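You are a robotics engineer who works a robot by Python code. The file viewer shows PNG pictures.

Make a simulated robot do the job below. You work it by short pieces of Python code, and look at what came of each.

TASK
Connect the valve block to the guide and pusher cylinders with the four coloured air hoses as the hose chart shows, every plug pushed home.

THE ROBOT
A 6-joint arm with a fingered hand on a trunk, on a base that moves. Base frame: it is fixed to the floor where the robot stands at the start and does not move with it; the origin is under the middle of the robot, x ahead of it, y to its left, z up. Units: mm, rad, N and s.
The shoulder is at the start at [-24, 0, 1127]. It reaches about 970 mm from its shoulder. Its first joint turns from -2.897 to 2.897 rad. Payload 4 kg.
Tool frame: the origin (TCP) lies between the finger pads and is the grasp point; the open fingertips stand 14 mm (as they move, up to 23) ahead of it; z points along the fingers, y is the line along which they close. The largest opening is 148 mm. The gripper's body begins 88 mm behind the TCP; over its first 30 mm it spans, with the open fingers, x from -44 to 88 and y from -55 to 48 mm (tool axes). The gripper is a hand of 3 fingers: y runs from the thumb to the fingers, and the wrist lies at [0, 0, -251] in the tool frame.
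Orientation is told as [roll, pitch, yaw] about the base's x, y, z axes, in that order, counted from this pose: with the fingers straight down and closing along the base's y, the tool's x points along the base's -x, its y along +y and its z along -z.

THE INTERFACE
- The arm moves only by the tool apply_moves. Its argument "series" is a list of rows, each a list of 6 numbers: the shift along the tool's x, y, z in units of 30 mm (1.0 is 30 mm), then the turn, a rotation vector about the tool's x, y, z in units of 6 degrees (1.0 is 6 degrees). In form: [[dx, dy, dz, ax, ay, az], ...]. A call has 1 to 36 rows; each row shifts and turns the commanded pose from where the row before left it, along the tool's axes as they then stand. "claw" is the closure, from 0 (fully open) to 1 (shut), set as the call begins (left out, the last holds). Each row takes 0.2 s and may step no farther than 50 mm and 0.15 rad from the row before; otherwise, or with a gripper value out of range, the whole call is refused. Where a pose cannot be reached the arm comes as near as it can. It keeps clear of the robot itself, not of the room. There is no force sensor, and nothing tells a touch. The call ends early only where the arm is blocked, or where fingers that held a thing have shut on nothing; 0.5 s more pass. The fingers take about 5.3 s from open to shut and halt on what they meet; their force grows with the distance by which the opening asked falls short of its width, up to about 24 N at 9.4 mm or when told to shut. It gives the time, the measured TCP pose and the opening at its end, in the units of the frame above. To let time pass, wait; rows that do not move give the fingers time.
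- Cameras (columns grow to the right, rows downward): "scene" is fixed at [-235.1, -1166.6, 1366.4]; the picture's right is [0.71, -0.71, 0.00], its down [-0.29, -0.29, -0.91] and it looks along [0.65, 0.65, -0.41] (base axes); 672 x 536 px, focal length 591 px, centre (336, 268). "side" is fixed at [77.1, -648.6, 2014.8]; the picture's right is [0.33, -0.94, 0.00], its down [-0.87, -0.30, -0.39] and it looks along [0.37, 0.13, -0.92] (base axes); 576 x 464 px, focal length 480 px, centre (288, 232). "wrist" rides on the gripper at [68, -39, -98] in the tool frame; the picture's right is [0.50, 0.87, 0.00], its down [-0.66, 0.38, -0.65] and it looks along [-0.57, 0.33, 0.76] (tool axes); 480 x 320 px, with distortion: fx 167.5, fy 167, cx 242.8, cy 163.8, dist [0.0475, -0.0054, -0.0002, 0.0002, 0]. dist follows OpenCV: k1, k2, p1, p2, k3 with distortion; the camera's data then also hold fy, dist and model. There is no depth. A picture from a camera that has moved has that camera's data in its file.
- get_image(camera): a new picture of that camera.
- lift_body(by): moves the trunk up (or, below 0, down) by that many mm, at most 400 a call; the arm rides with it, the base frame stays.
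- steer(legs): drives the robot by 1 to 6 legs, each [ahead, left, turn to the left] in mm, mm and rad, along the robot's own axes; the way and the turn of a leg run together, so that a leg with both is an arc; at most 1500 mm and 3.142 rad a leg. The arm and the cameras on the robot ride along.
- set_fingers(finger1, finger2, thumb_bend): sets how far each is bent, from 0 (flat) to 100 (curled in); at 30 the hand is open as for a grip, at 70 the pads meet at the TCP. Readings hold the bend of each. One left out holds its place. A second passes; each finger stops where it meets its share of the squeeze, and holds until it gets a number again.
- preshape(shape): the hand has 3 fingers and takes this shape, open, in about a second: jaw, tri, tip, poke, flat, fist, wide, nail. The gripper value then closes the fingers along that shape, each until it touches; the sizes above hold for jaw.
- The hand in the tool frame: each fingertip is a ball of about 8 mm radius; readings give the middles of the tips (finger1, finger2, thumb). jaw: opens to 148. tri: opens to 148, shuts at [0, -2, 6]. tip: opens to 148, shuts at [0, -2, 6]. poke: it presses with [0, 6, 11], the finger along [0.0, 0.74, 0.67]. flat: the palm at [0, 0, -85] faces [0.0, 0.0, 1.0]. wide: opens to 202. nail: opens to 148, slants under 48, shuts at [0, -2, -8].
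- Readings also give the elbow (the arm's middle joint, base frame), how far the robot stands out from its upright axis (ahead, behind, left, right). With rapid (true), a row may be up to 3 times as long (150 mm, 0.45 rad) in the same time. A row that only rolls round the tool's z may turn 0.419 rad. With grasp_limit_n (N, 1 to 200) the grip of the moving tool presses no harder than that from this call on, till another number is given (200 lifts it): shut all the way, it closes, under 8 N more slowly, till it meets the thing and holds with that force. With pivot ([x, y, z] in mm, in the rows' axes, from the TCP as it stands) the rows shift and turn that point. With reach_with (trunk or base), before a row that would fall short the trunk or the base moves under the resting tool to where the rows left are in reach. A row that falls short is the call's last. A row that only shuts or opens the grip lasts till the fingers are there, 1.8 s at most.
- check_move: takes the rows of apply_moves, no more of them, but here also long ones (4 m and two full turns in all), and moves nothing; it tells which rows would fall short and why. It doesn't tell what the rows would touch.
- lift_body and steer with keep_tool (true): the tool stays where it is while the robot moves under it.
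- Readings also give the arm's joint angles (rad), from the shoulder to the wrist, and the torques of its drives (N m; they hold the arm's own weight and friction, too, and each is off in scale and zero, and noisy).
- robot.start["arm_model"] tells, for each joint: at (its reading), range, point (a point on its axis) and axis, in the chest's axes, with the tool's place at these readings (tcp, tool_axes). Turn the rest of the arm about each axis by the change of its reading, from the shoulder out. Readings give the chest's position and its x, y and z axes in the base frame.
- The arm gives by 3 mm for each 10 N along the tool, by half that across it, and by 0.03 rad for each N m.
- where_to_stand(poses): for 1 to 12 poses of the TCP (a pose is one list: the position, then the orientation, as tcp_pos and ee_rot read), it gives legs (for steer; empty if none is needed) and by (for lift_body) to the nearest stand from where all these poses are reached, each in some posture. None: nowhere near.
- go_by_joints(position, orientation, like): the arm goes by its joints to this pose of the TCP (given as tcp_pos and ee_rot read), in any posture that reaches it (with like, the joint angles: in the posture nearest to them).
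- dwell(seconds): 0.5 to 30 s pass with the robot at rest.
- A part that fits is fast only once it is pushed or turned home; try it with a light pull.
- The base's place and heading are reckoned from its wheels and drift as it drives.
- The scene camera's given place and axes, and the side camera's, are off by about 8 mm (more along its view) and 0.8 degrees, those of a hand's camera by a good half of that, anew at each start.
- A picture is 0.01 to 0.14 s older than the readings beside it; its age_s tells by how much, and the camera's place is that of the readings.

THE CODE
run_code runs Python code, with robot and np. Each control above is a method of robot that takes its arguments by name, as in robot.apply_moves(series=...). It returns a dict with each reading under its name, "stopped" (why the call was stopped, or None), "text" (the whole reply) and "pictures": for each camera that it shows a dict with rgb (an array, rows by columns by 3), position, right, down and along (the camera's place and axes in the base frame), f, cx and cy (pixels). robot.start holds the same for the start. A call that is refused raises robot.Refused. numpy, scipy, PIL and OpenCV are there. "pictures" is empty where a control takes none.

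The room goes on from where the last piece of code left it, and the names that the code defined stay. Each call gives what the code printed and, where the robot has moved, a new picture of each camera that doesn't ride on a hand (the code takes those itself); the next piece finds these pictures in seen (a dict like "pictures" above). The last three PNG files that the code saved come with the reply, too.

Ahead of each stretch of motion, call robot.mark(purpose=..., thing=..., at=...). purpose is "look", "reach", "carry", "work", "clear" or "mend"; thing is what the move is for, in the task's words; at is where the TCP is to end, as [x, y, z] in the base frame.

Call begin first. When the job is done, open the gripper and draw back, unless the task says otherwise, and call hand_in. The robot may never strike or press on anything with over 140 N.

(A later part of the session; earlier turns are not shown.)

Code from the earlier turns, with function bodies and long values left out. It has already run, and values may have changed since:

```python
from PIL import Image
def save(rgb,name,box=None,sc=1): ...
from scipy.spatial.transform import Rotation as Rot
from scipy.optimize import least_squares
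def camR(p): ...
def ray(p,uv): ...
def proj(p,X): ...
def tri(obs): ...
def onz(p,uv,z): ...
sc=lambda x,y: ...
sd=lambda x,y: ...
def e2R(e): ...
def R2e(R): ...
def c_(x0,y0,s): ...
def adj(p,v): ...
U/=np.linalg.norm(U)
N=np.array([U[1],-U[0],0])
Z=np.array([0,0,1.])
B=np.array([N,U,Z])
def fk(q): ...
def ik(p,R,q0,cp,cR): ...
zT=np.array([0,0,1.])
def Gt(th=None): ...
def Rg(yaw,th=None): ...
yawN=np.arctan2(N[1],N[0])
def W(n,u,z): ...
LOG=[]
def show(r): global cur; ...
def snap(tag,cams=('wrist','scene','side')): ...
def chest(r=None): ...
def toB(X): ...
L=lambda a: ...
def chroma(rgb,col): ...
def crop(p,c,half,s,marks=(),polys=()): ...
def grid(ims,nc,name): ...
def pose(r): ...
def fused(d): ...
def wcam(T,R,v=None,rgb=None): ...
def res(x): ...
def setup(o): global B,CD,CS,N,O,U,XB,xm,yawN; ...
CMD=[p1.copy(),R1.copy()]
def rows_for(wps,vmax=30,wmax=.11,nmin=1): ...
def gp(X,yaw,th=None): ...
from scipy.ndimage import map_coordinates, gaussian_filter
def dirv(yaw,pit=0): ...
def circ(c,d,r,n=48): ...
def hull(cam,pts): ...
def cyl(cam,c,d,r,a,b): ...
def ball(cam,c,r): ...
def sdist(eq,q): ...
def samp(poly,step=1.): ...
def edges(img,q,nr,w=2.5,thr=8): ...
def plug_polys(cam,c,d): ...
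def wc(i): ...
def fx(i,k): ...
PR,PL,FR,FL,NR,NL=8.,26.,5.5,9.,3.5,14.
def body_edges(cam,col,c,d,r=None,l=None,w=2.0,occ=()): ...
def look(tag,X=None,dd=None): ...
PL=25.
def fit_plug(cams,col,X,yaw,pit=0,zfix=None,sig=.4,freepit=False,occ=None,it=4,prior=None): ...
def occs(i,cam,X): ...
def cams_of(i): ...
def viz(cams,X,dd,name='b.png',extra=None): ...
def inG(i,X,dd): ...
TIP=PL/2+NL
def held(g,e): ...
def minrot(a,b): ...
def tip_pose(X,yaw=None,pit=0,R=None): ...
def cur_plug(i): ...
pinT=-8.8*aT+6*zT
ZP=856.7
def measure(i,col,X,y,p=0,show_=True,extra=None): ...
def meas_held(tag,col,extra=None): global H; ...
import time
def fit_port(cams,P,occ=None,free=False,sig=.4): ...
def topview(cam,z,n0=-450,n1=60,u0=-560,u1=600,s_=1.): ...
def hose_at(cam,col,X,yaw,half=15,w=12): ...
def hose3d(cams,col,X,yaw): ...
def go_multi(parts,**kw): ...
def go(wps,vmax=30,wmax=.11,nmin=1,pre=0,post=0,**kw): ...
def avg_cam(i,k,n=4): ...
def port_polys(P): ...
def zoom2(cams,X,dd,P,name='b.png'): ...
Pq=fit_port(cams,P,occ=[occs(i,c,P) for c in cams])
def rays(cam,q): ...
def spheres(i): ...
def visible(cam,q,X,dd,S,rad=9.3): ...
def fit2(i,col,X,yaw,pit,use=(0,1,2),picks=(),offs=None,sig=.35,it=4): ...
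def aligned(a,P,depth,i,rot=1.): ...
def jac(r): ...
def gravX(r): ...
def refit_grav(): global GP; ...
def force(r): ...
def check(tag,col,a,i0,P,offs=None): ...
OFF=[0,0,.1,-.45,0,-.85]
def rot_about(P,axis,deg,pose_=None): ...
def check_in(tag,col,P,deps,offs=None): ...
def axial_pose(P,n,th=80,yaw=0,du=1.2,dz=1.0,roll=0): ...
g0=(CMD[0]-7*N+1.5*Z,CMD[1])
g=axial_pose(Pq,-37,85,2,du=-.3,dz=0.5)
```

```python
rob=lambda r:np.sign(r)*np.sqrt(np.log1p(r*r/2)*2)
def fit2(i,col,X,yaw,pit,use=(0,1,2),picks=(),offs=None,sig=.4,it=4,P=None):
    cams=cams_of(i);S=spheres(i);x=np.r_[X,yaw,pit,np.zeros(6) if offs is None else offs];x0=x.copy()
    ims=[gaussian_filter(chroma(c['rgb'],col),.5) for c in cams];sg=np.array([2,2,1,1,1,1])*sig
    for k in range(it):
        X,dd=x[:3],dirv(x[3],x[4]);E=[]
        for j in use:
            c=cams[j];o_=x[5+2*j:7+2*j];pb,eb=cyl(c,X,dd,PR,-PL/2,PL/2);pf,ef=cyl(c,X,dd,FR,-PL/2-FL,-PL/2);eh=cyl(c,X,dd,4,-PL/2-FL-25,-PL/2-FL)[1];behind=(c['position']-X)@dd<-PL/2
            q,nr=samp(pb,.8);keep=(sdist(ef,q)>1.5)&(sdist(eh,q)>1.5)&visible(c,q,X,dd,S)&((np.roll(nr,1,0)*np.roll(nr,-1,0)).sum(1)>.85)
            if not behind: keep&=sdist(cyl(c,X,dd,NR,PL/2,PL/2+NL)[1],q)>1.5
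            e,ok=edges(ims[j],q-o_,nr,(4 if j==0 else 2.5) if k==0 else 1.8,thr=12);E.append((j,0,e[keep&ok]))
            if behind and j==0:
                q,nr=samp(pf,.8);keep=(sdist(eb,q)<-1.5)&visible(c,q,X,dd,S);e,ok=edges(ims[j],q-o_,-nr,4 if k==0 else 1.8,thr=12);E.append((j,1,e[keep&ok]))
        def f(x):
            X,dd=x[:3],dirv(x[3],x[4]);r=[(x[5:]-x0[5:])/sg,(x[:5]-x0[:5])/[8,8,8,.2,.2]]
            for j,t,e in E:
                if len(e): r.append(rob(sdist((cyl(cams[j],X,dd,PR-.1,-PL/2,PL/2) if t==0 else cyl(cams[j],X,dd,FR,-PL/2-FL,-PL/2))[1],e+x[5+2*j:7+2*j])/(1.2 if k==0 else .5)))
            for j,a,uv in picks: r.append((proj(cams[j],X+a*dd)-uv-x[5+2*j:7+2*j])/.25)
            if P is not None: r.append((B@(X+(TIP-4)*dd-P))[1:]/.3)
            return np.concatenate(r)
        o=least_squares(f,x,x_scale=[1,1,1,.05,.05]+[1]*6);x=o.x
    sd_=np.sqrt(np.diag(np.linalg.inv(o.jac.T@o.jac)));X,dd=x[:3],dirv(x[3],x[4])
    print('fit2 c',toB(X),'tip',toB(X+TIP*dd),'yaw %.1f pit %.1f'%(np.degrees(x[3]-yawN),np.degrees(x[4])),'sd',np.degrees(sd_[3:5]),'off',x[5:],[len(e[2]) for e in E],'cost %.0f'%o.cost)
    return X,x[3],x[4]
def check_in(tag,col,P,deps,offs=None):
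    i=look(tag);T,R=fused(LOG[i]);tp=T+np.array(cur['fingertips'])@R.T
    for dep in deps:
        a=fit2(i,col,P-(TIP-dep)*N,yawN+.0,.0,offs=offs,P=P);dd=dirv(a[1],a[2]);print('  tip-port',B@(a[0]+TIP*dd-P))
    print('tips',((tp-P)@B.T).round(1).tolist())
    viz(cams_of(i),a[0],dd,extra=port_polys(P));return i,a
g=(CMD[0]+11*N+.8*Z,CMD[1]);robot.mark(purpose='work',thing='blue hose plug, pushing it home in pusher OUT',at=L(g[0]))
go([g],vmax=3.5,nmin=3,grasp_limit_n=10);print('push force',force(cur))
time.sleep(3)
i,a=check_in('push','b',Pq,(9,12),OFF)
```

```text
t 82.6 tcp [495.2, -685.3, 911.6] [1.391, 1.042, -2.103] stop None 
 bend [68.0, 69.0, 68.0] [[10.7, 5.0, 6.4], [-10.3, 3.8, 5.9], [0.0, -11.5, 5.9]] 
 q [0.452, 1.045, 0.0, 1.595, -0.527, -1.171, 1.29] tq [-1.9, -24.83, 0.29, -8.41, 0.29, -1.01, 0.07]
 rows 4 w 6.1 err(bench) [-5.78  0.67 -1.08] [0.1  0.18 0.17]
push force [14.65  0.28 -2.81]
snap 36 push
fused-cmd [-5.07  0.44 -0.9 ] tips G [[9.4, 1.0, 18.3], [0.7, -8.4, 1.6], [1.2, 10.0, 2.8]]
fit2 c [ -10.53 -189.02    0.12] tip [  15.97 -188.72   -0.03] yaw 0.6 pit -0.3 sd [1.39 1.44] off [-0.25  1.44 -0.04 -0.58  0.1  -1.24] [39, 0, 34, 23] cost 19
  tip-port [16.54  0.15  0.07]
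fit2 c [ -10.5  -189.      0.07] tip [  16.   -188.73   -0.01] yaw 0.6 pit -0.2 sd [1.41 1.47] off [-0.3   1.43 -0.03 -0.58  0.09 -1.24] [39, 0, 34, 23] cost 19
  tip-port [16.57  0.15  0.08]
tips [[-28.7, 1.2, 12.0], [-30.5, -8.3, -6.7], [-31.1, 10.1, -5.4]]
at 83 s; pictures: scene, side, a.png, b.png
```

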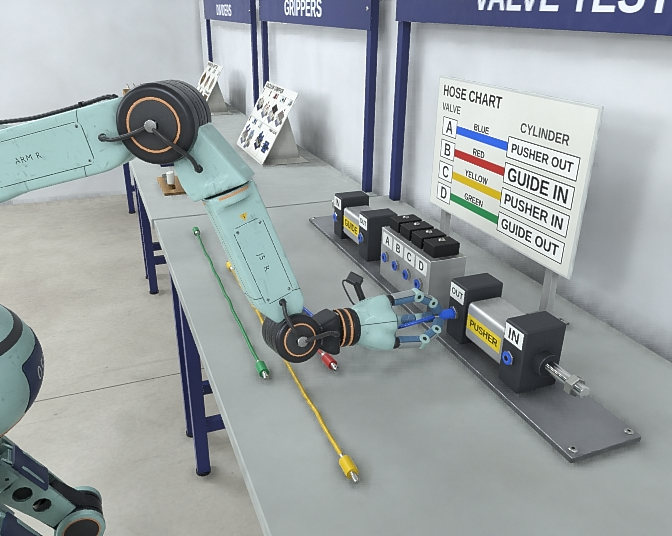

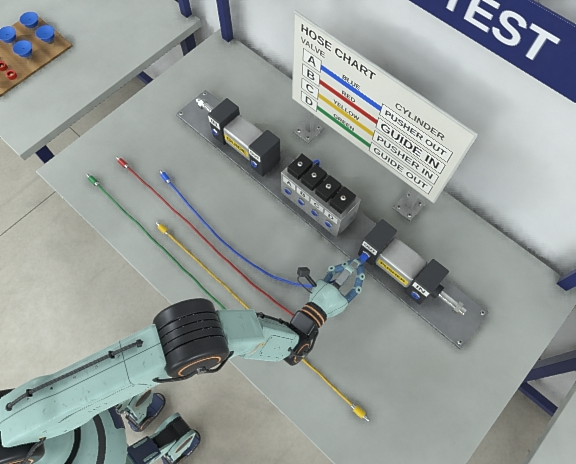

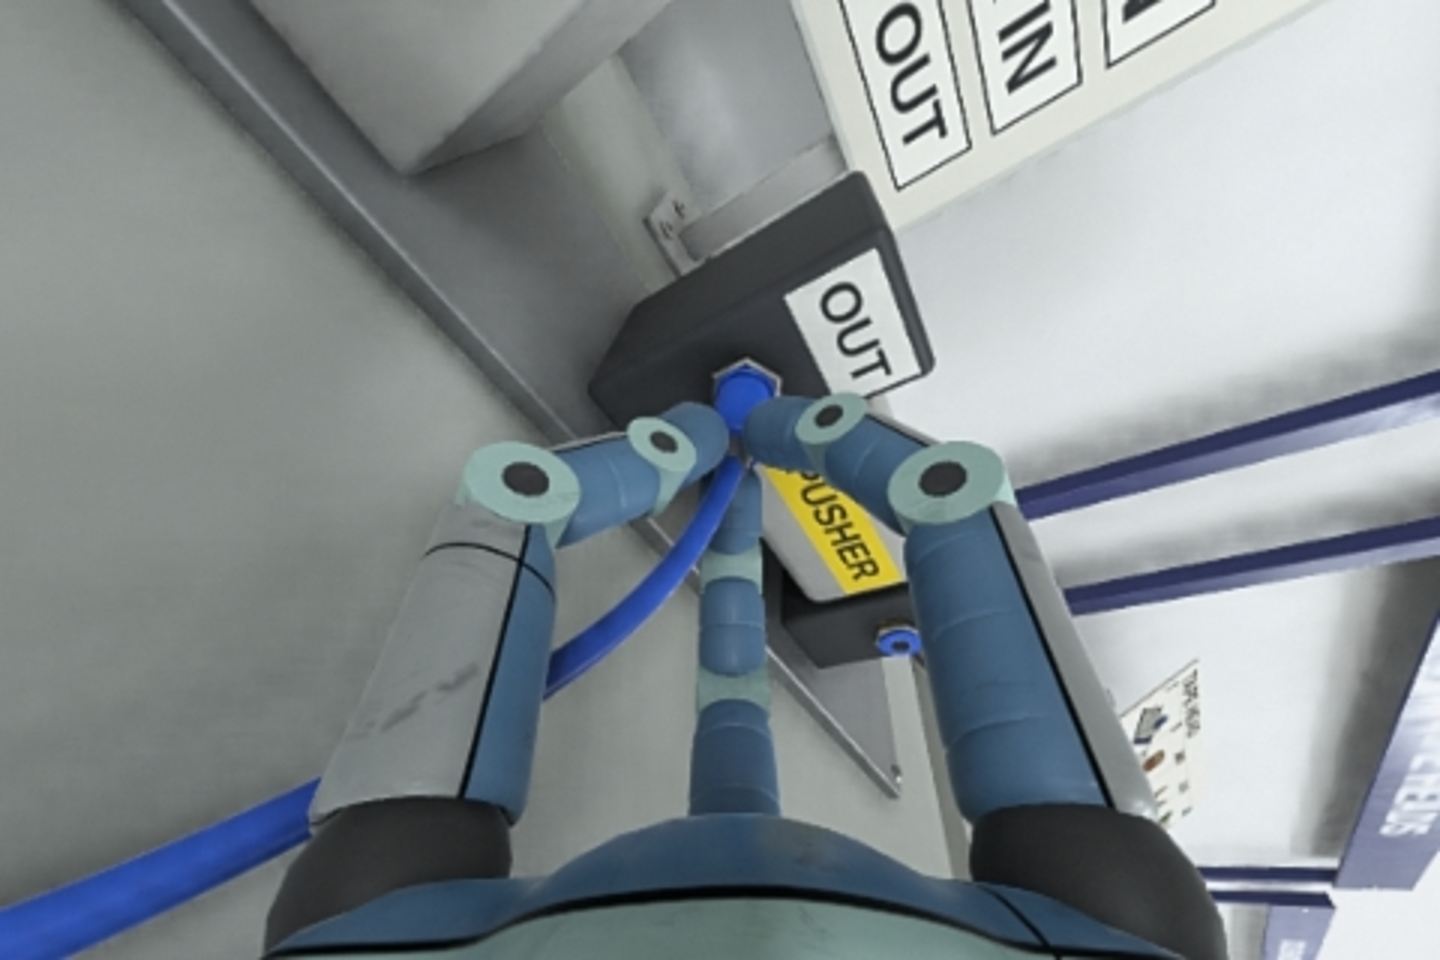

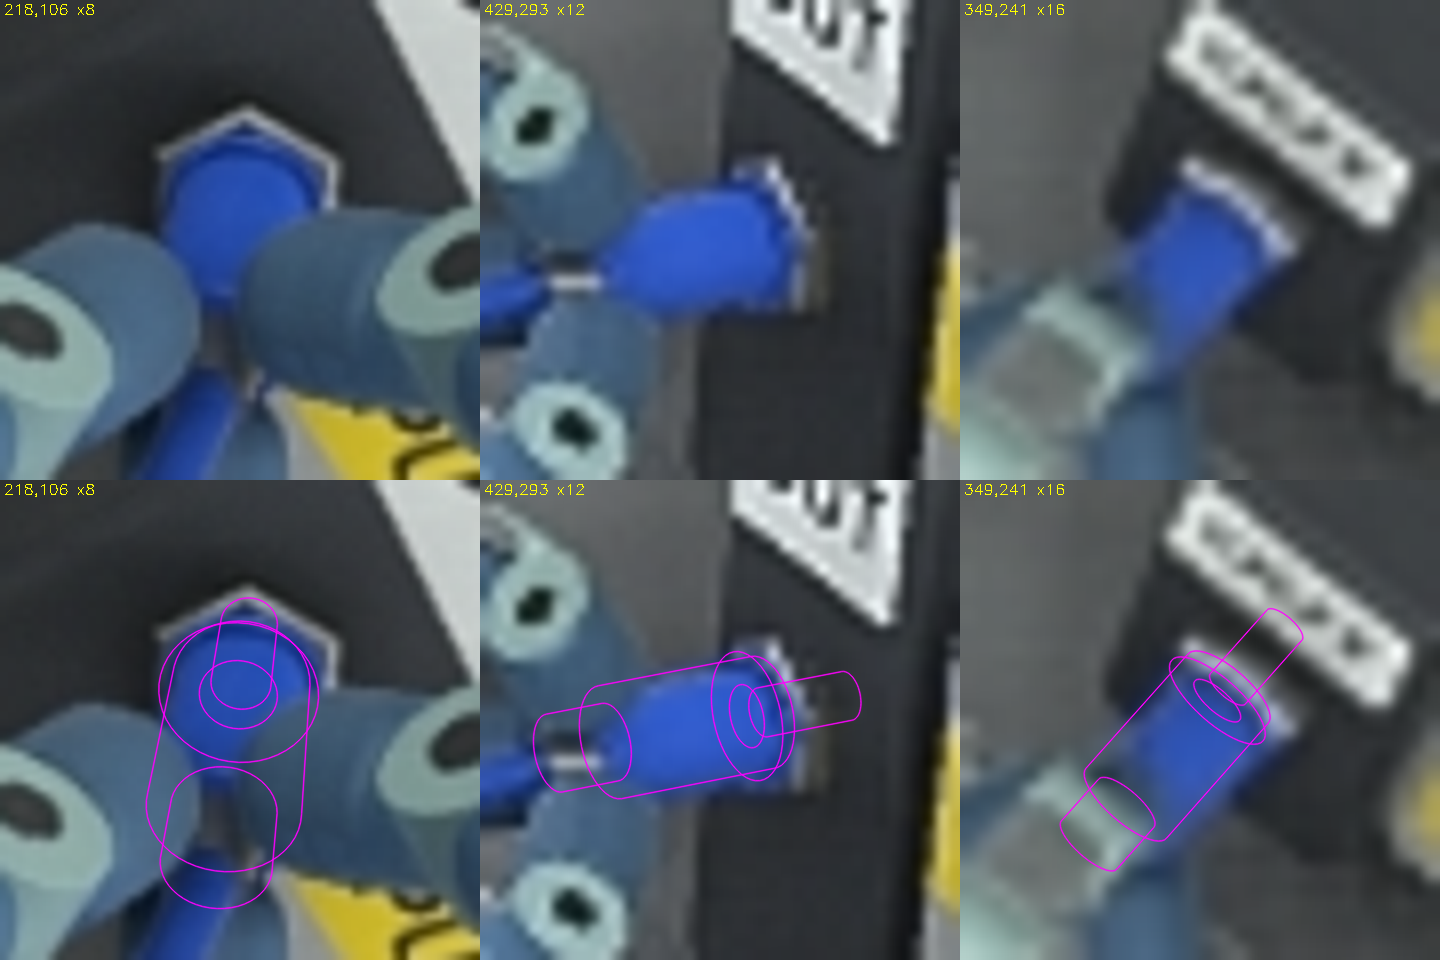

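```python
g=(CMD[0]-8.5*N-.5*Z,CMD[1]);robot.mark(purpose='work',thing='blue hose plug, light pull',at=L(g[0]))
go([g],vmax=4,nmin=2);print('pull force',force(cur))
time.sleep(3)
i,a=check_in('pull','b',Pq,(13,),OFF)
grid([crop(fx(ii,'scene'),(446,313),20,12) for ii in (35,36,37)],3,'c.png')
```

```text
t 83.5 tcp [493.2, -684.5, 912.3] [1.394, 1.041, -2.098] stop None 
 bend [69.0, 68.0, 68.0] [[8.6, 5.0, 4.9], [-10.1, 4.4, 5.6], [0.0, -11.5, 5.9]] 
 q [0.456, 1.044, 0.0, 1.606, -0.529, -1.182, 1.285] tq [1.22, -21.64, 0.38, -4.44, 0.03, -0.71, 0.04]
 rows 3 w 5.7 err(bench) [0.57 0.59 0.12] [0.03 0.1  0.31]
pull force [ 1.57  0.48 -3.08]
snap 37 pull
fused-cmd [ 0.92  0.59 -0.41] tips G [[7.2, -0.0, 17.3], [0.6, -8.9, 2.2], [1.2, 10.0, 2.8]]
fit2 c [ -10.67 -188.83   -0.2 ] tip [  15.83 -188.83    0.16] yaw -0.0 pit 0.8 sd [1.27 1.31] off [-0.83  1.12 -0.15 -0.51  0.   -1.15] [45, 1, 38, 25] cost 34
  tip-port [16.4   0.04  0.25]
tips [[-32.8, 0.3, 10.3], [-33.2, -8.5, -6.2], [-33.6, 10.3, -5.4]]
at 83 s; pictures: scene, side, a.png, b.png, c.png
```

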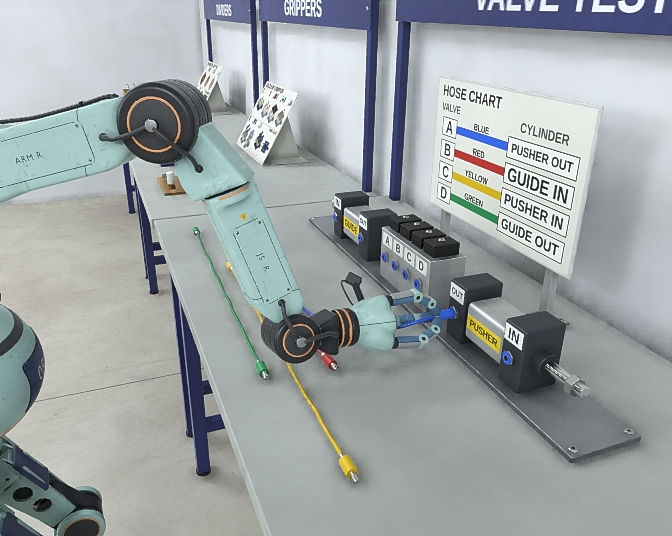

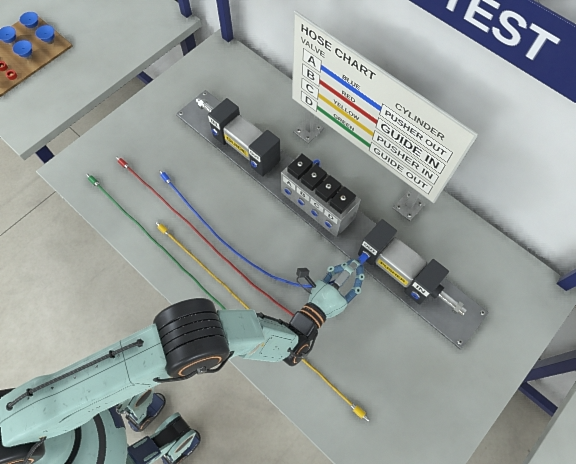

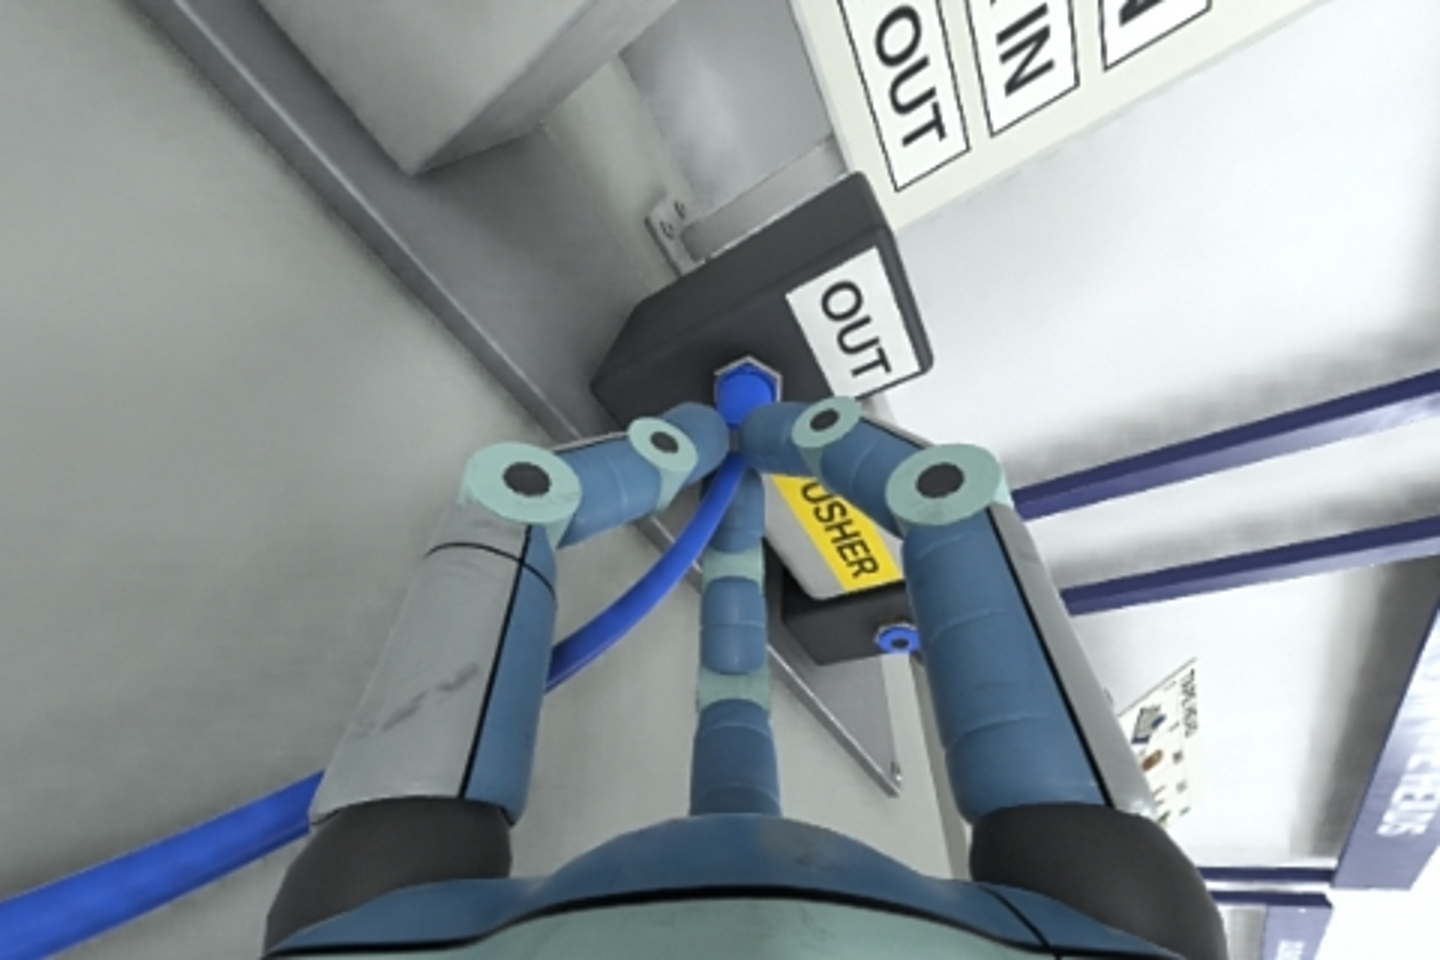

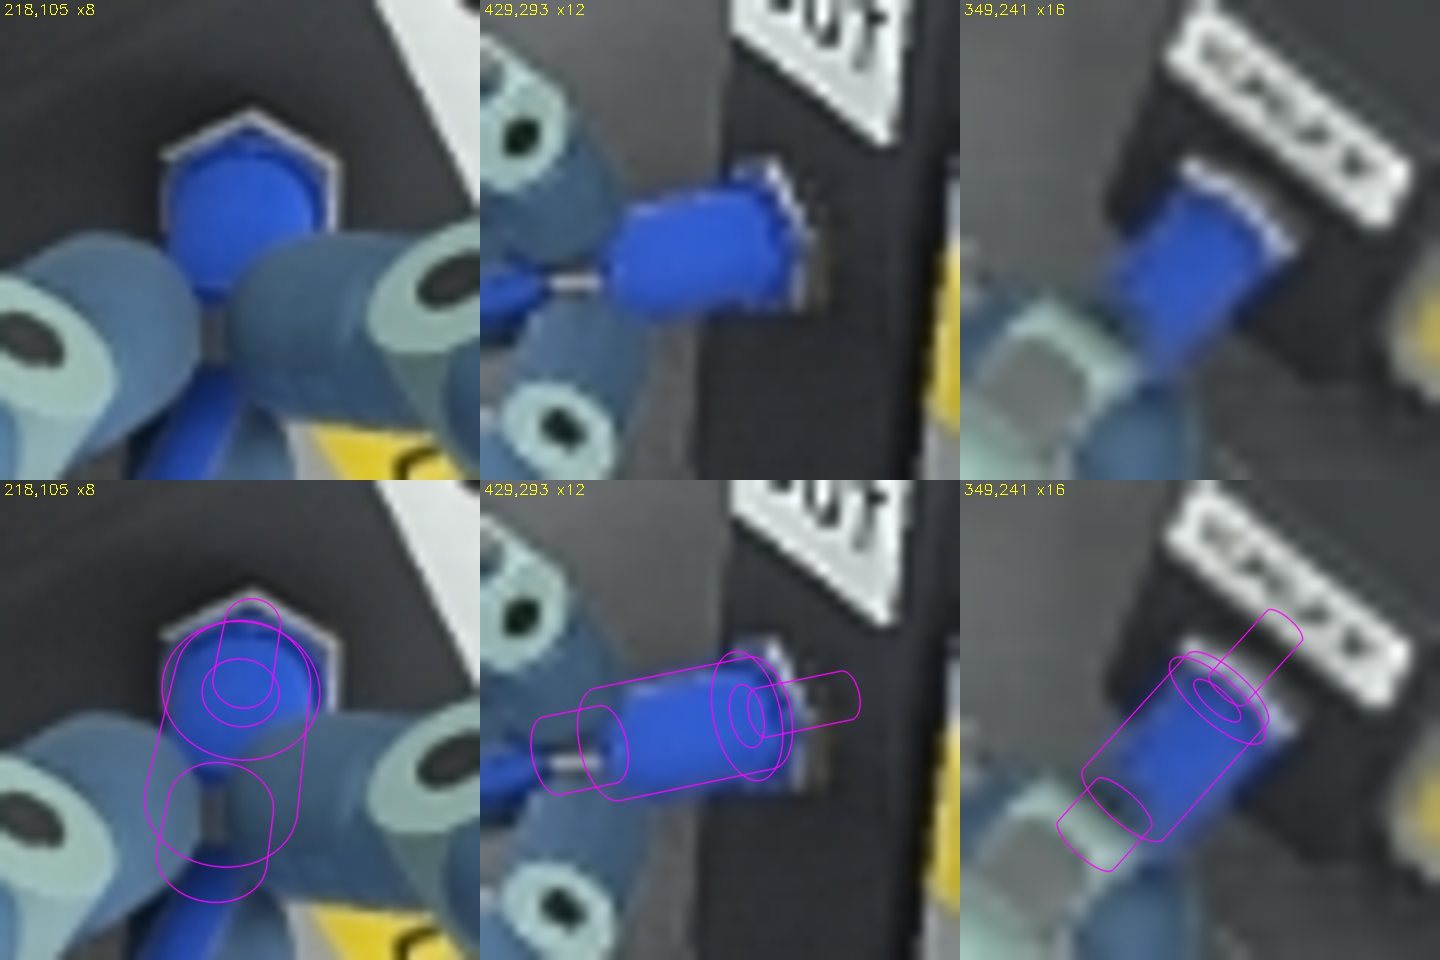

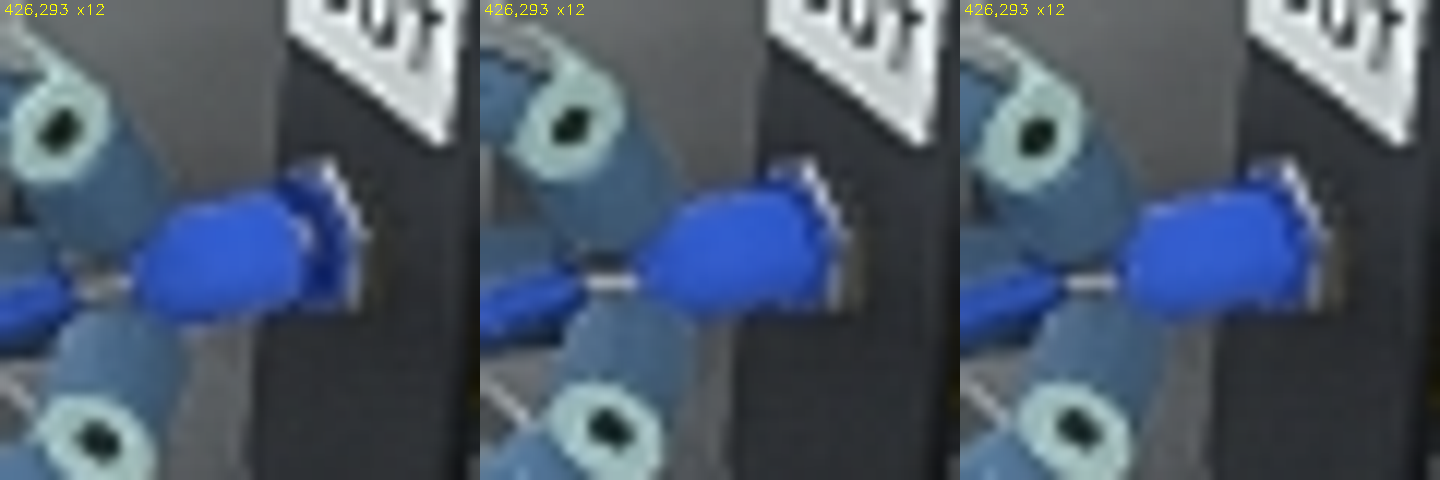

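```python
d=snap('ctx');i=len(LOG)-1
Image.fromarray(topview(fx(i,'side'),ZP,s_=1.25)).save('a.png')
save(d['scene']['rgb'],'b.png',None,2)
save(d['side']['rgb'],'c.png',None,2)
```

```text
snap 38 ctx
at 83 s; pictures: a.png, b.png, c.png
```

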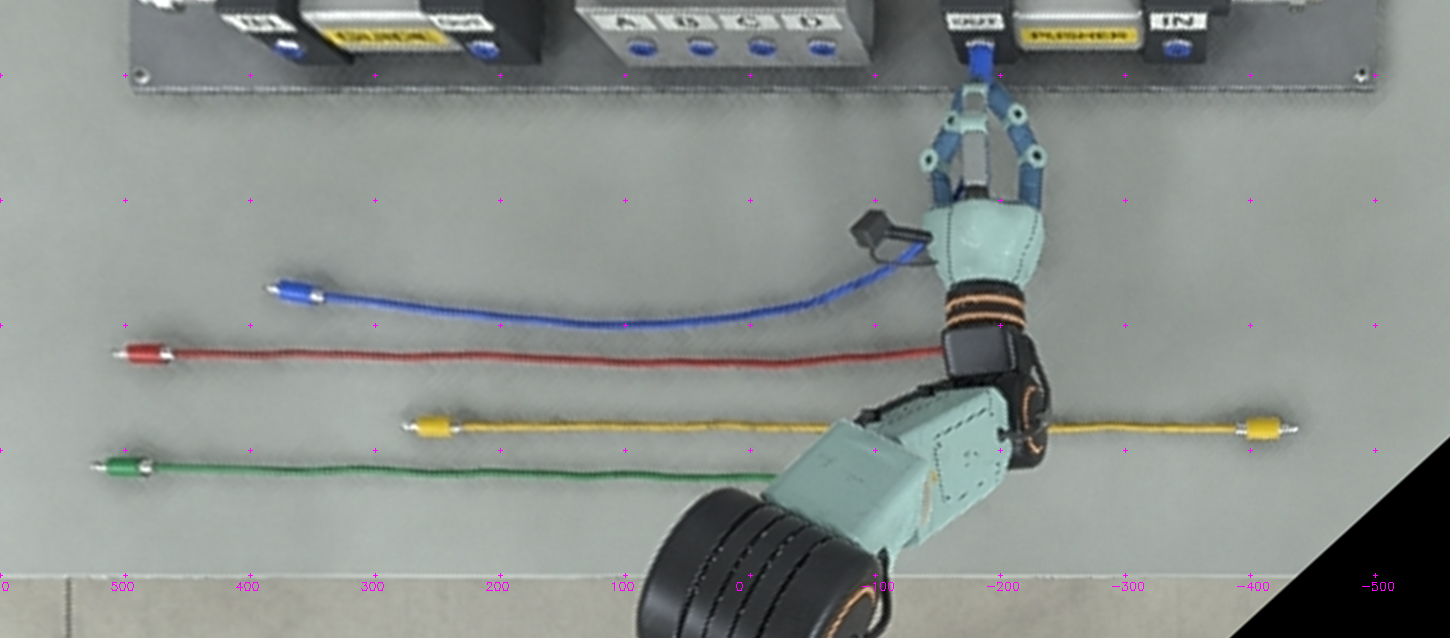

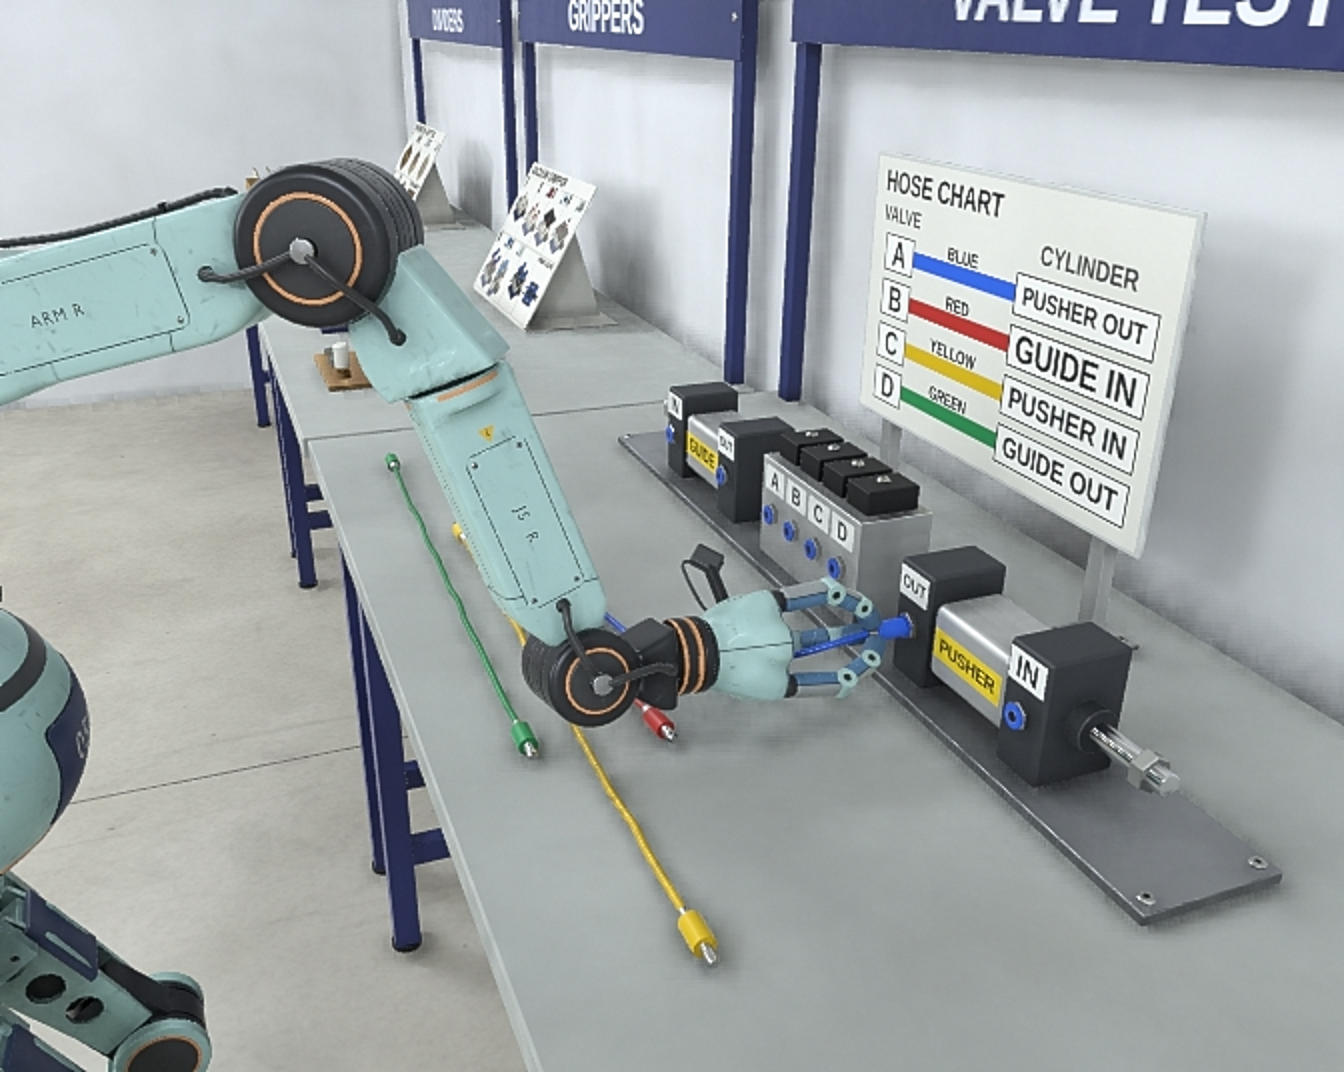

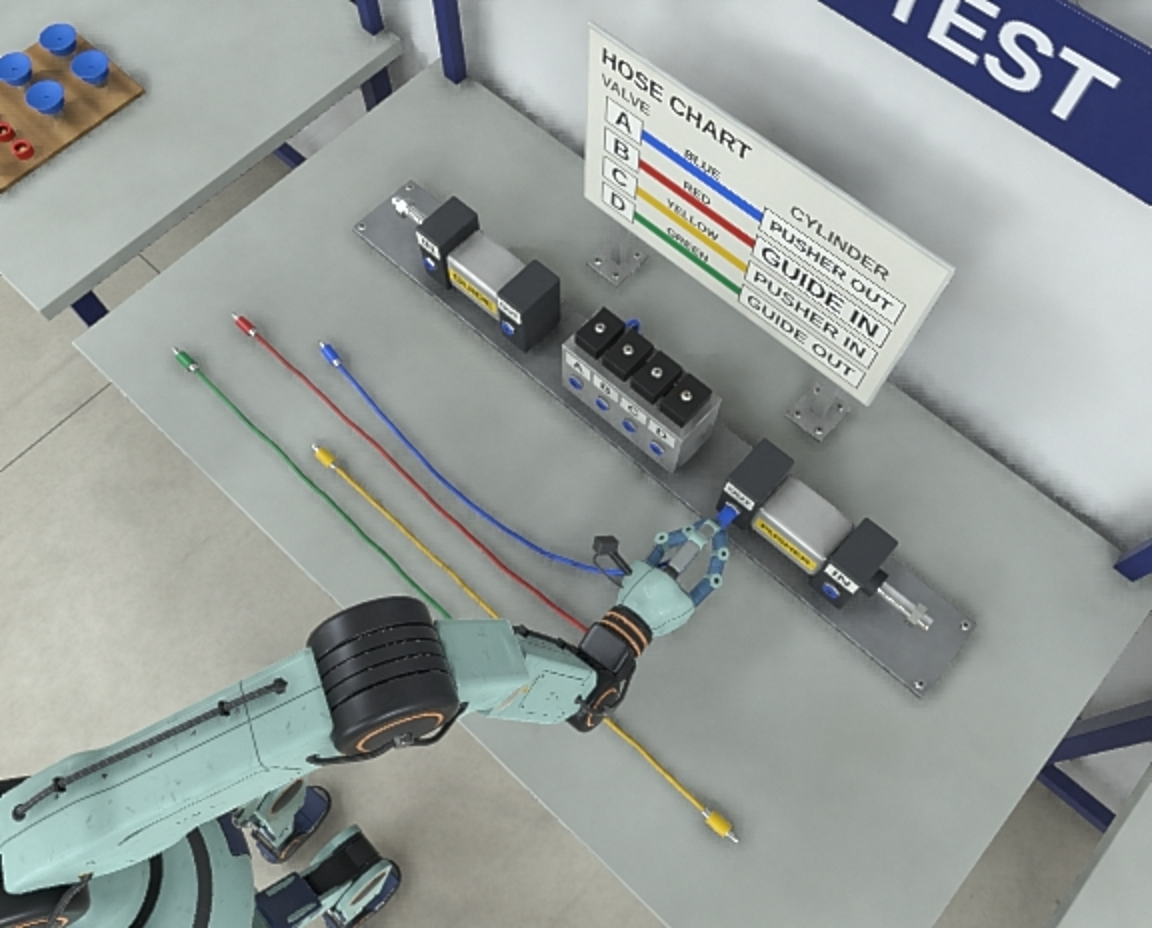

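```python
for i,d in enumerate(LOG):
    r=d['r']
    try:
        tp=np.array(r['fingertips']);T,R=pose(r)
        print(i,d['tag'],r['time_s'],'r',np.hypot(tp[:,0],tp[:,1]).round(1),'z',tp[:,2],'d23 %.1f'%np.linalg.norm(tp[1]-tp[2]),'pinch',toB(T+R@pinT).round(0),'h %.1f'%((T+R@pinT)[2]-ZP),'F',force(r).round(0))
    except Exception as e: print(i,d['tag'],e)
```

```text
0 stand 2.1 r [82.6 81.7 81.3] z [6.4 6.3 6.3] d23 141.5 pinch [-476.   36.  312.] h 366.7 F [0. 0. 1.]
1 stand 4.1 r [82.6 81.7 81.3] z [6.4 6.3 6.3] d23 141.5 pinch [-507. -170.  313.] h 367.5 F [-0. -0. -1.]
2 over bR 7.9 r [82.6 81.7 81.3] z [6.4 6.3 6.3] d23 141.5 pinch [-189. -129.   79.] h 132.8 F [ 0. -0. -0.]
3 near bR 10.6 r [41.6 40.7 42. ] z [6.9 5.8 6.2] d23 71.8 pinch [-174. -143.  -18.] h 35.9 F [ 0. -0. -0.]
4 at bR 12.2 r [24.2 24.2 24.2] z [5.6 5.9 6. ] d23 42.0 pinch [-173. -147.  -50.] h 4.7 F [-0.  0. -3.]
5 grip bR 13.5 r [10.3 12.2 14.5] z [3.3 3.  4.1] d23 25.5 pinch [-173. -146.  -53.] h 1.5 F [ 1. -0. -4.]
6 lift bR 14.8 r [13.6 12.9 14.2] z [6.7 6.  6.4] d23 23.7 pinch [-173. -146.  -30.] h 23.9 F [-0.  0.  0.]
7 reopen 15.9 r [31.7 35.6  7.9] z [5.5 6.5 6.3] d23 40.7 pinch [-173. -146.  -30.] h 24.1 F [ 0.  0. -0.]
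8 at bR 18.1 r [31.7 35.7  7.9] z [5.5 4.9 6.3] d23 41.1 pinch [-167. -145.  -54.] h 0.4 F [-0.  0. -2.]
9 grip bR 20.1 r [31.7 24.3  7.9] z [5.5 9.5 6.3] d23 30.1 pinch [-166. -146.  -53.] h 0.9 F [ 3. -1. -7.]
10 lift bR 21.5 r [31.7 23.3 10.8] z [ 5.5 12.8  6.4] d23 28.9 pinch [-166. -147.  -31.] h 23.0 F [-0. -0. -0.]
11 pre PO 26.6 r [31.7 18.4  7.9] z [ 5.5 11.7  6. ] d23 21.2 pinch [ -69. -185.    8.] h 62.3 F [ 1.  0. -0.]
12 at bR 31.0 r [23.9 24.5 24.2] z [6.8 6.  5.4] d23 42.2 pinch [-161. -166.  -49.] h 5.4 F [ 1. -1. -3.]
13 grip bR 32.4 r [13.3 16.3 16. ] z [4.  4.8 5.8] d23 29.0 pinch [-161. -168.  -53.] h 1.1 F [ 0. -1. -1.]
14 seat bR 33.5 r [12.2 15.8 14.9] z [4.4 5.1 5.5] d23 27.9 pinch [-161. -168.  -53.] h 1.6 F [ 0. -1. -6.]
15 lift 34.7 r [12.5 15.9 16.6] z [3.8 4.3 6. ] d23 28.0 pinch [-158. -171.  -40.] h 14.1 F [ 0. -0. -0.]
16 turn 36.9 r [12.5 14.9 16.6] z [3.8 6.  6. ] d23 28.2 pinch [-127. -184.  -36.] h 18.2 F [ 0.  0. -0.]
17 pre PO 39.7 r [13.3 13.5 13.3] z [5.3 5.5 5.6] d23 22.6 pinch [-124. -185.  -32.] h 22.5 F [ 0.  0. -0.]
18 at bR 42.0 r [25.6 24.6 24.2] z [6.4 5.7 6.2] d23 42.2 pinch [-143. -197.  -48.] h 6.8 F [-1.  0. -0.]
19 on hose 46.8 r [11.5 16.9 13.7] z [3.9 5.9 5.6] d23 28.0 pinch [-223. -111.  -53.] h 1.7 F [-0.  1. -5.]
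20 on hose 49.7 r [12.7 15.5 15.1] z [4.3 4.9 5.2] d23 27.6 pinch [-217. -106.  -53.] h 1.4 F [-1.  1. -3.]
21 carry 52.0 r [12.5 15.6 15.7] z [4.6 6.1 5.8] d23 27.4 pinch [-160. -150.  -25.] h 29.5 F [0. 0. 0.]
22 tight 52.8 r [10.3 17.1 16.7] z [3.6 6.9 7. ] d23 29.1 pinch [-160. -150.  -25.] h 29.4 F [ 1. -0. -0.]
23 tight2 54.5 r [15.4 24.2  4. ] z [6.2 8.7 4.1] d23 26.8 pinch [-146. -153.  -25.] h 29.6 F [-1.  1.  1.]
24 recentre 56.2 r [13.6 28.   3.1] z [ 5.8 10.3  2.9] d23 30.4 pinch [-137. -156.  -26.] h 28.8 F [0. 0. 0.]
25 released 59.7 r [25.9 26.2 26.6] z [5.9 6.4 6.2] d23 46.2 pinch [-125. -169.  -29.] h 25.7 F [-0.  0.  0.]
26 at bR 61.1 r [25.9 27.1 26.6] z [5.9 6.  6.2] d23 46.8 pinch [-134. -178.  -48.] h 6.1 F [ 0.  0. -1.]
27 on plug 65.0 r [13.  18.1 12.7] z [4.8 5.7 4.5] d23 27.0 pinch [-219. -178.  -44.] h 10.5 F [-2. -1. -9.]
28 chuck 67.1 r [12.2 17.  11.8] z [3.3 6.3 5.2] d23 25.7 pinch [-196. -180.  -18.] h 36.1 F [-1.  1.  1.]
29 pre PO 70.8 r [12.2 17.  12.9] z [3.3 6.3 5.8] d23 26.6 pinch [ -41. -185.   -7.] h 47.6 F [-0. -0.  0.]
30 half in 73.0 r [10.4 17.  12.8] z [3.8 4.8 4.7] d23 26.5 pinch [ -24. -187.   -6.] h 47.9 F [ 5. -0. -2.]
31 push 74.1 r [ 9.8 17.  12.2] z [3.4 4.8 4.7] d23 25.8 pinch [ -20. -187.   -5.] h 49.1 F [ 9. -1. -2.]
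32 push 75.4 r [ 7.4 17.7 12.2] z [1.8 5.  4.7] d23 26.2 pinch [ -14. -186.   -3.] h 51.2 F [15. -1. -3.]
33 push 76.5 r [ 8.2  8.7 14.5] z [ 2.7 -0.5  5.4] d23 23.8 pinch [  -9. -187.   -0.] h 54.1 F [11. -1. -8.]
34 open 79.1 r [23.3 24.7 22.9] z [5.7 5.9 6.4] d23 41.2 pinch [ -36. -187.   -9.] h 45.1 F [ 1. -0. -0.]
35 closed 81.5 r [12.1 11.4 11.5] z [6.3 5.4 5.9] d23 19.3 pinch [ -37. -187.   -9.] h 45.4 F [ 2.  0. -2.]
36 push 82.6 r [11.8 11.  11.5] z [6.4 5.9 5.9] d23 18.4 pinch [ -32. -188.   -9.] h 45.6 F [15.  0. -3.]
37 pull 83.5 r [ 9.9 11.  11.5] z [4.9 5.6 5.9] d23 18.8 pinch [ -34. -189.   -8.] h 46.3 F [ 2.  0. -3.]
38 ctx 83.5 r [ 9.9 11.  11.5] z [4.9 5.6 5.9] d23 18.8 pinch [ -34. -189.   -8.] h 46.3 F [ 2.  0. -3.]
at 83 s; pictures: none, as the robot has not moved
```

```python
print(B@(CMD[0]+CMD[1]@(5*zT)-Pq))
tgt=(CMD[0]+(-20-(CMD[0]+CMD[1]@(5*zT)-Pq)@N)*N,CMD[1])
robot.mark(purpose='work',thing='blue hose plug in pusher OUT',at=L(tgt[0]))
go([tgt],nmin=3,pre=2,claw=0.85)
r=go_multi([3],claw=1,grasp_limit_n=14);print(force(r))
def tipsP(P,r=None):
    r=r or cur;T,R=pose(r);tp=np.array(r['fingertips']);x=((T+tp@R.T-P)@B.T);print('  tips',x.round(1).tolist(),'mean',x.mean(0).round(1),'r',np.hypot(tp[:,0],tp[:,1]).round(1),'F',force(r).round(1));return x
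tipsP(Pq)
i=look('body grip')
```

```text
[-34.5  -0.3   0.8]
t 85.4 tcp [506.6, -689.7, 910.2] [1.389, 1.041, -2.103] stop None 
 bend [64.0, 64.0, 64.0] [[16.7, 10.2, 6.6], [-16.6, 10.3, 5.6], [-0.1, -19.8, 5.8]] 
 q [0.445, 1.058, 0.0, 1.557, -0.527, -1.147, 1.3] tq [1.21, -23.9, 0.31, -4.79, 0.32, -1.16, 0.06]
 rows 5 w 23.2 err(bench) [ 0.43  1.23 -1.98] [0.05 0.24 0.27]
t 87.0 tcp [506.8, -689.4, 910.3] [1.39, 1.04, -2.102] stop None 
 bend [67.0, 67.0, 68.0] [[12.4, 6.7, 6.7], [-11.1, 5.5, 6.1], [-0.4, -11.9, 6.2]] 
 q [0.445, 1.058, 0.0, 1.557, -0.525, -1.147, 1.299] tq [2.02, -23.9, 0.15, -4.94, 0.46, -1.11, 0.06]
 rows 3 w 8.6 err(bench) [ 0.49  1.59 -1.88] [-0.01  0.22  0.28]
[ 0.13 -0.83 -0.91]
  tips [[-16.6, 1.8, 12.8], [-18.6, -9.0, -8.0], [-19.3, 11.4, -7.5]] mean [-18.2   1.4  -0.9] r [14.1 12.4 11.9] F [ 0.1 -0.8 -0.9]
snap 39 body grip
fused-cmd [-0.26  1.08 -1.42] tips G [[10.7, 0.4, 20.3], [0.9, -10.3, 1.7], [1.3, 10.1, 2.2]]
at 87 s; pictures: scene, side, a.png, b.png
```

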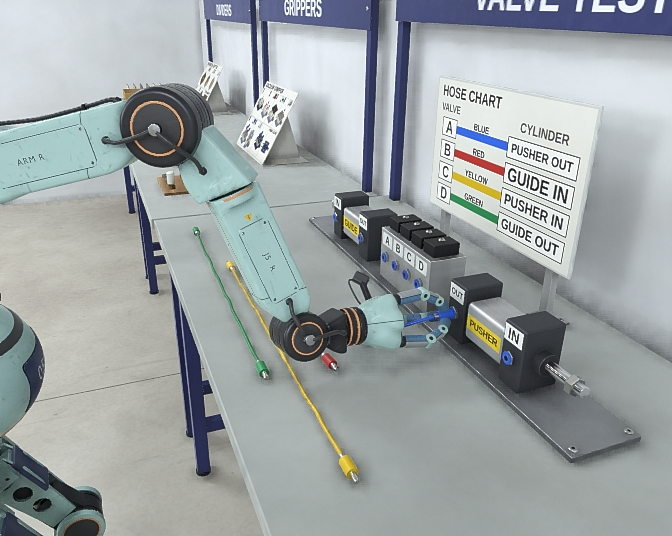

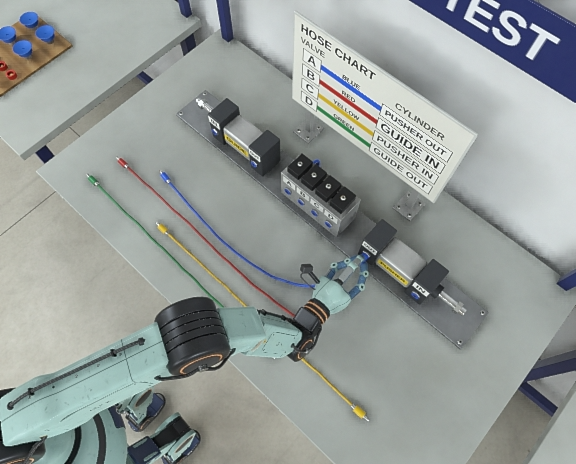

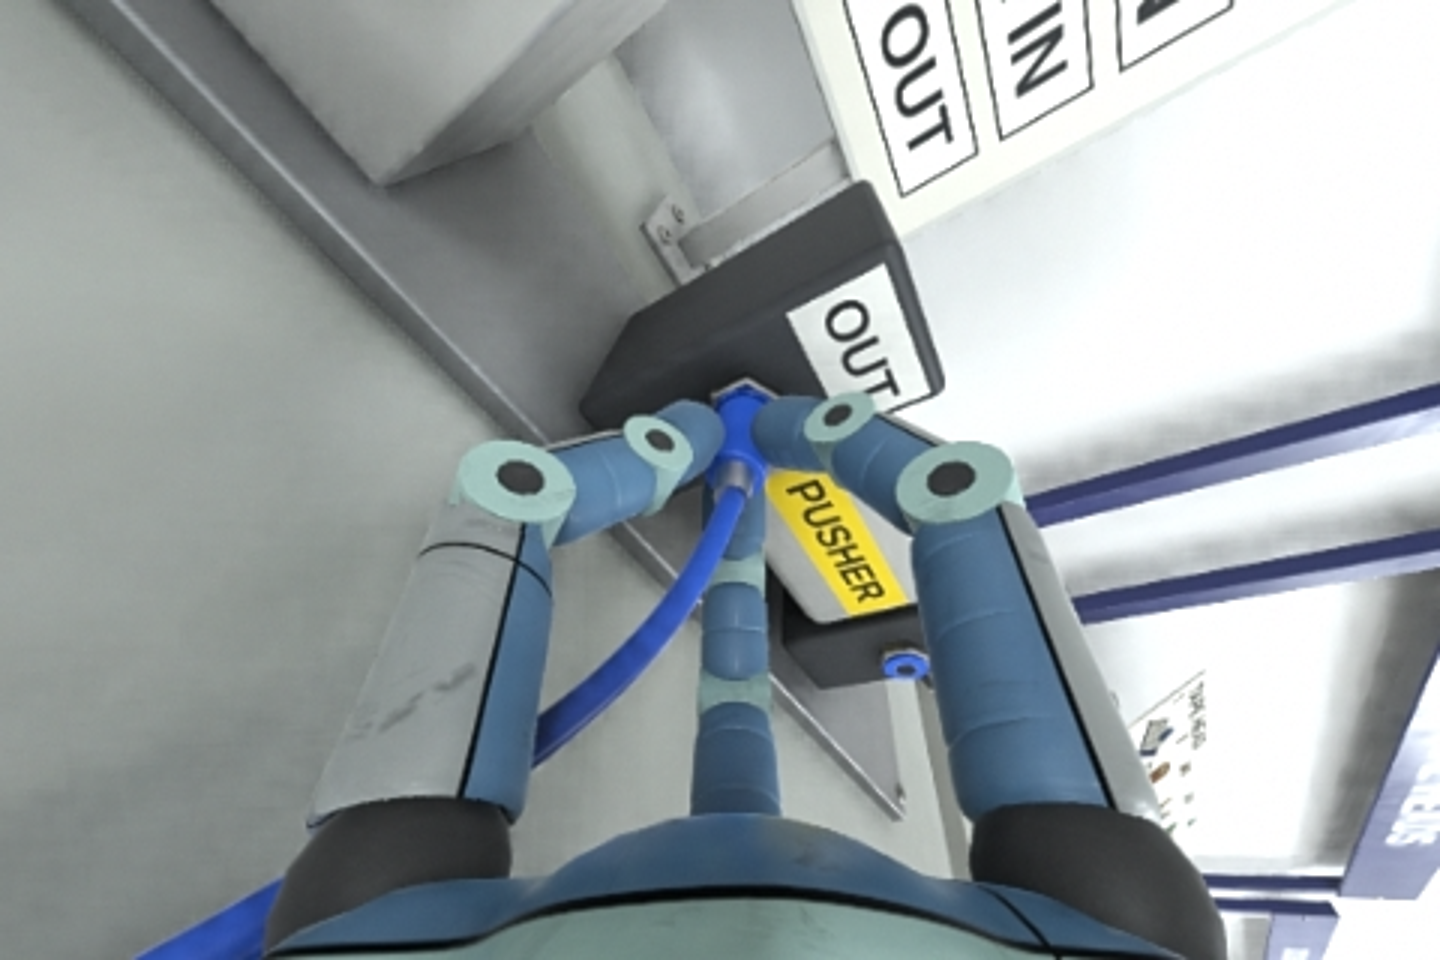

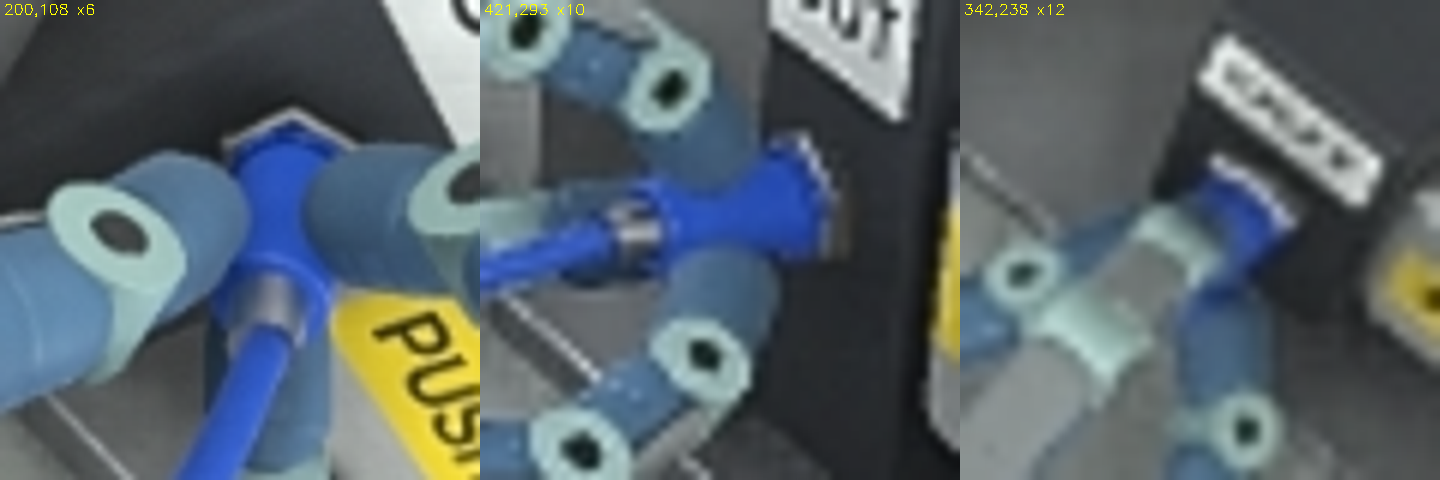

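```python
i0=len(LOG)-1
r=go([(CMD[0]+9*N,CMD[1])],nmin=3);tipsP(Pq);d=snap('press')
r=go([(CMD[0]-13*N,CMD[1])],nmin=3);tipsP(Pq);d=snap('pull')
def strip(idx,P,name='b.png'):
    ims=[]
    for k,h,s_ in ((0,30,8),(1,20,12),(2,15,16)):
        for i in idx:
            c=cams_of(i)[k];ims.append(crop(c,proj(c,P-12*N),h,s_))
    grid(ims,len(idx),name)
strip([i0,i0+1,i0+2],Pq)
```

```text
t 87.9 tcp [506.7, -691.8, 910.5] [1.392, 1.043, -2.098] stop None 
 bend [67.0, 68.0, 68.0] [[11.5, 5.2, 6.3], [-11.1, 5.5, 6.1], [-0.4, -11.9, 6.2]] 
 q [0.443, 1.066, 0.0, 1.539, -0.529, -1.138, 1.306] tq [-0.21, -26.05, 0.29, -9.76, 1.04, -0.72, 0.06]
 rows 3 w 9.0 err(bench) [-7.63 -0.65 -1.68] [0.15 0.14 0.41]
  tips [[-16.3, 0.4, 11.5], [-17.7, -11.2, -7.9], [-18.4, 9.2, -7.2]] mean [-17.5  -0.5  -1.2] r [12.6 12.4 11.9] F [18.3 -3.  -3.3]
snap 40 press
t 88.7 tcp [505.4, -690.8, 911.1] [1.392, 1.043, -2.1] stop None 
 bend [67.0, 67.0, 68.0] [[12.7, 7.1, 6.0], [-10.5, 7.4, 6.0], [-0.4, -11.9, 6.2]] 
 q [0.445, 1.056, 0.0, 1.562, -0.525, -1.15, 1.299] tq [2.69, -22.25, 0.32, -3.35, 0.18, -0.81, 0.08]
 rows 3 w 8.1 err(bench) [ 3.78 -0.26 -1.08] [0.15 0.14 0.29]
  tips [[-17.9, -0.3, 14.1], [-19.2, -12.1, -5.8], [-20.0, 9.6, -6.6]] mean [-19.1  -0.9   0.6] r [14.5 12.8 11.9] F [-3.8 -0.2 -2. ]
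snap 41 pull
at 89 s; pictures: scene, side, b.png
```

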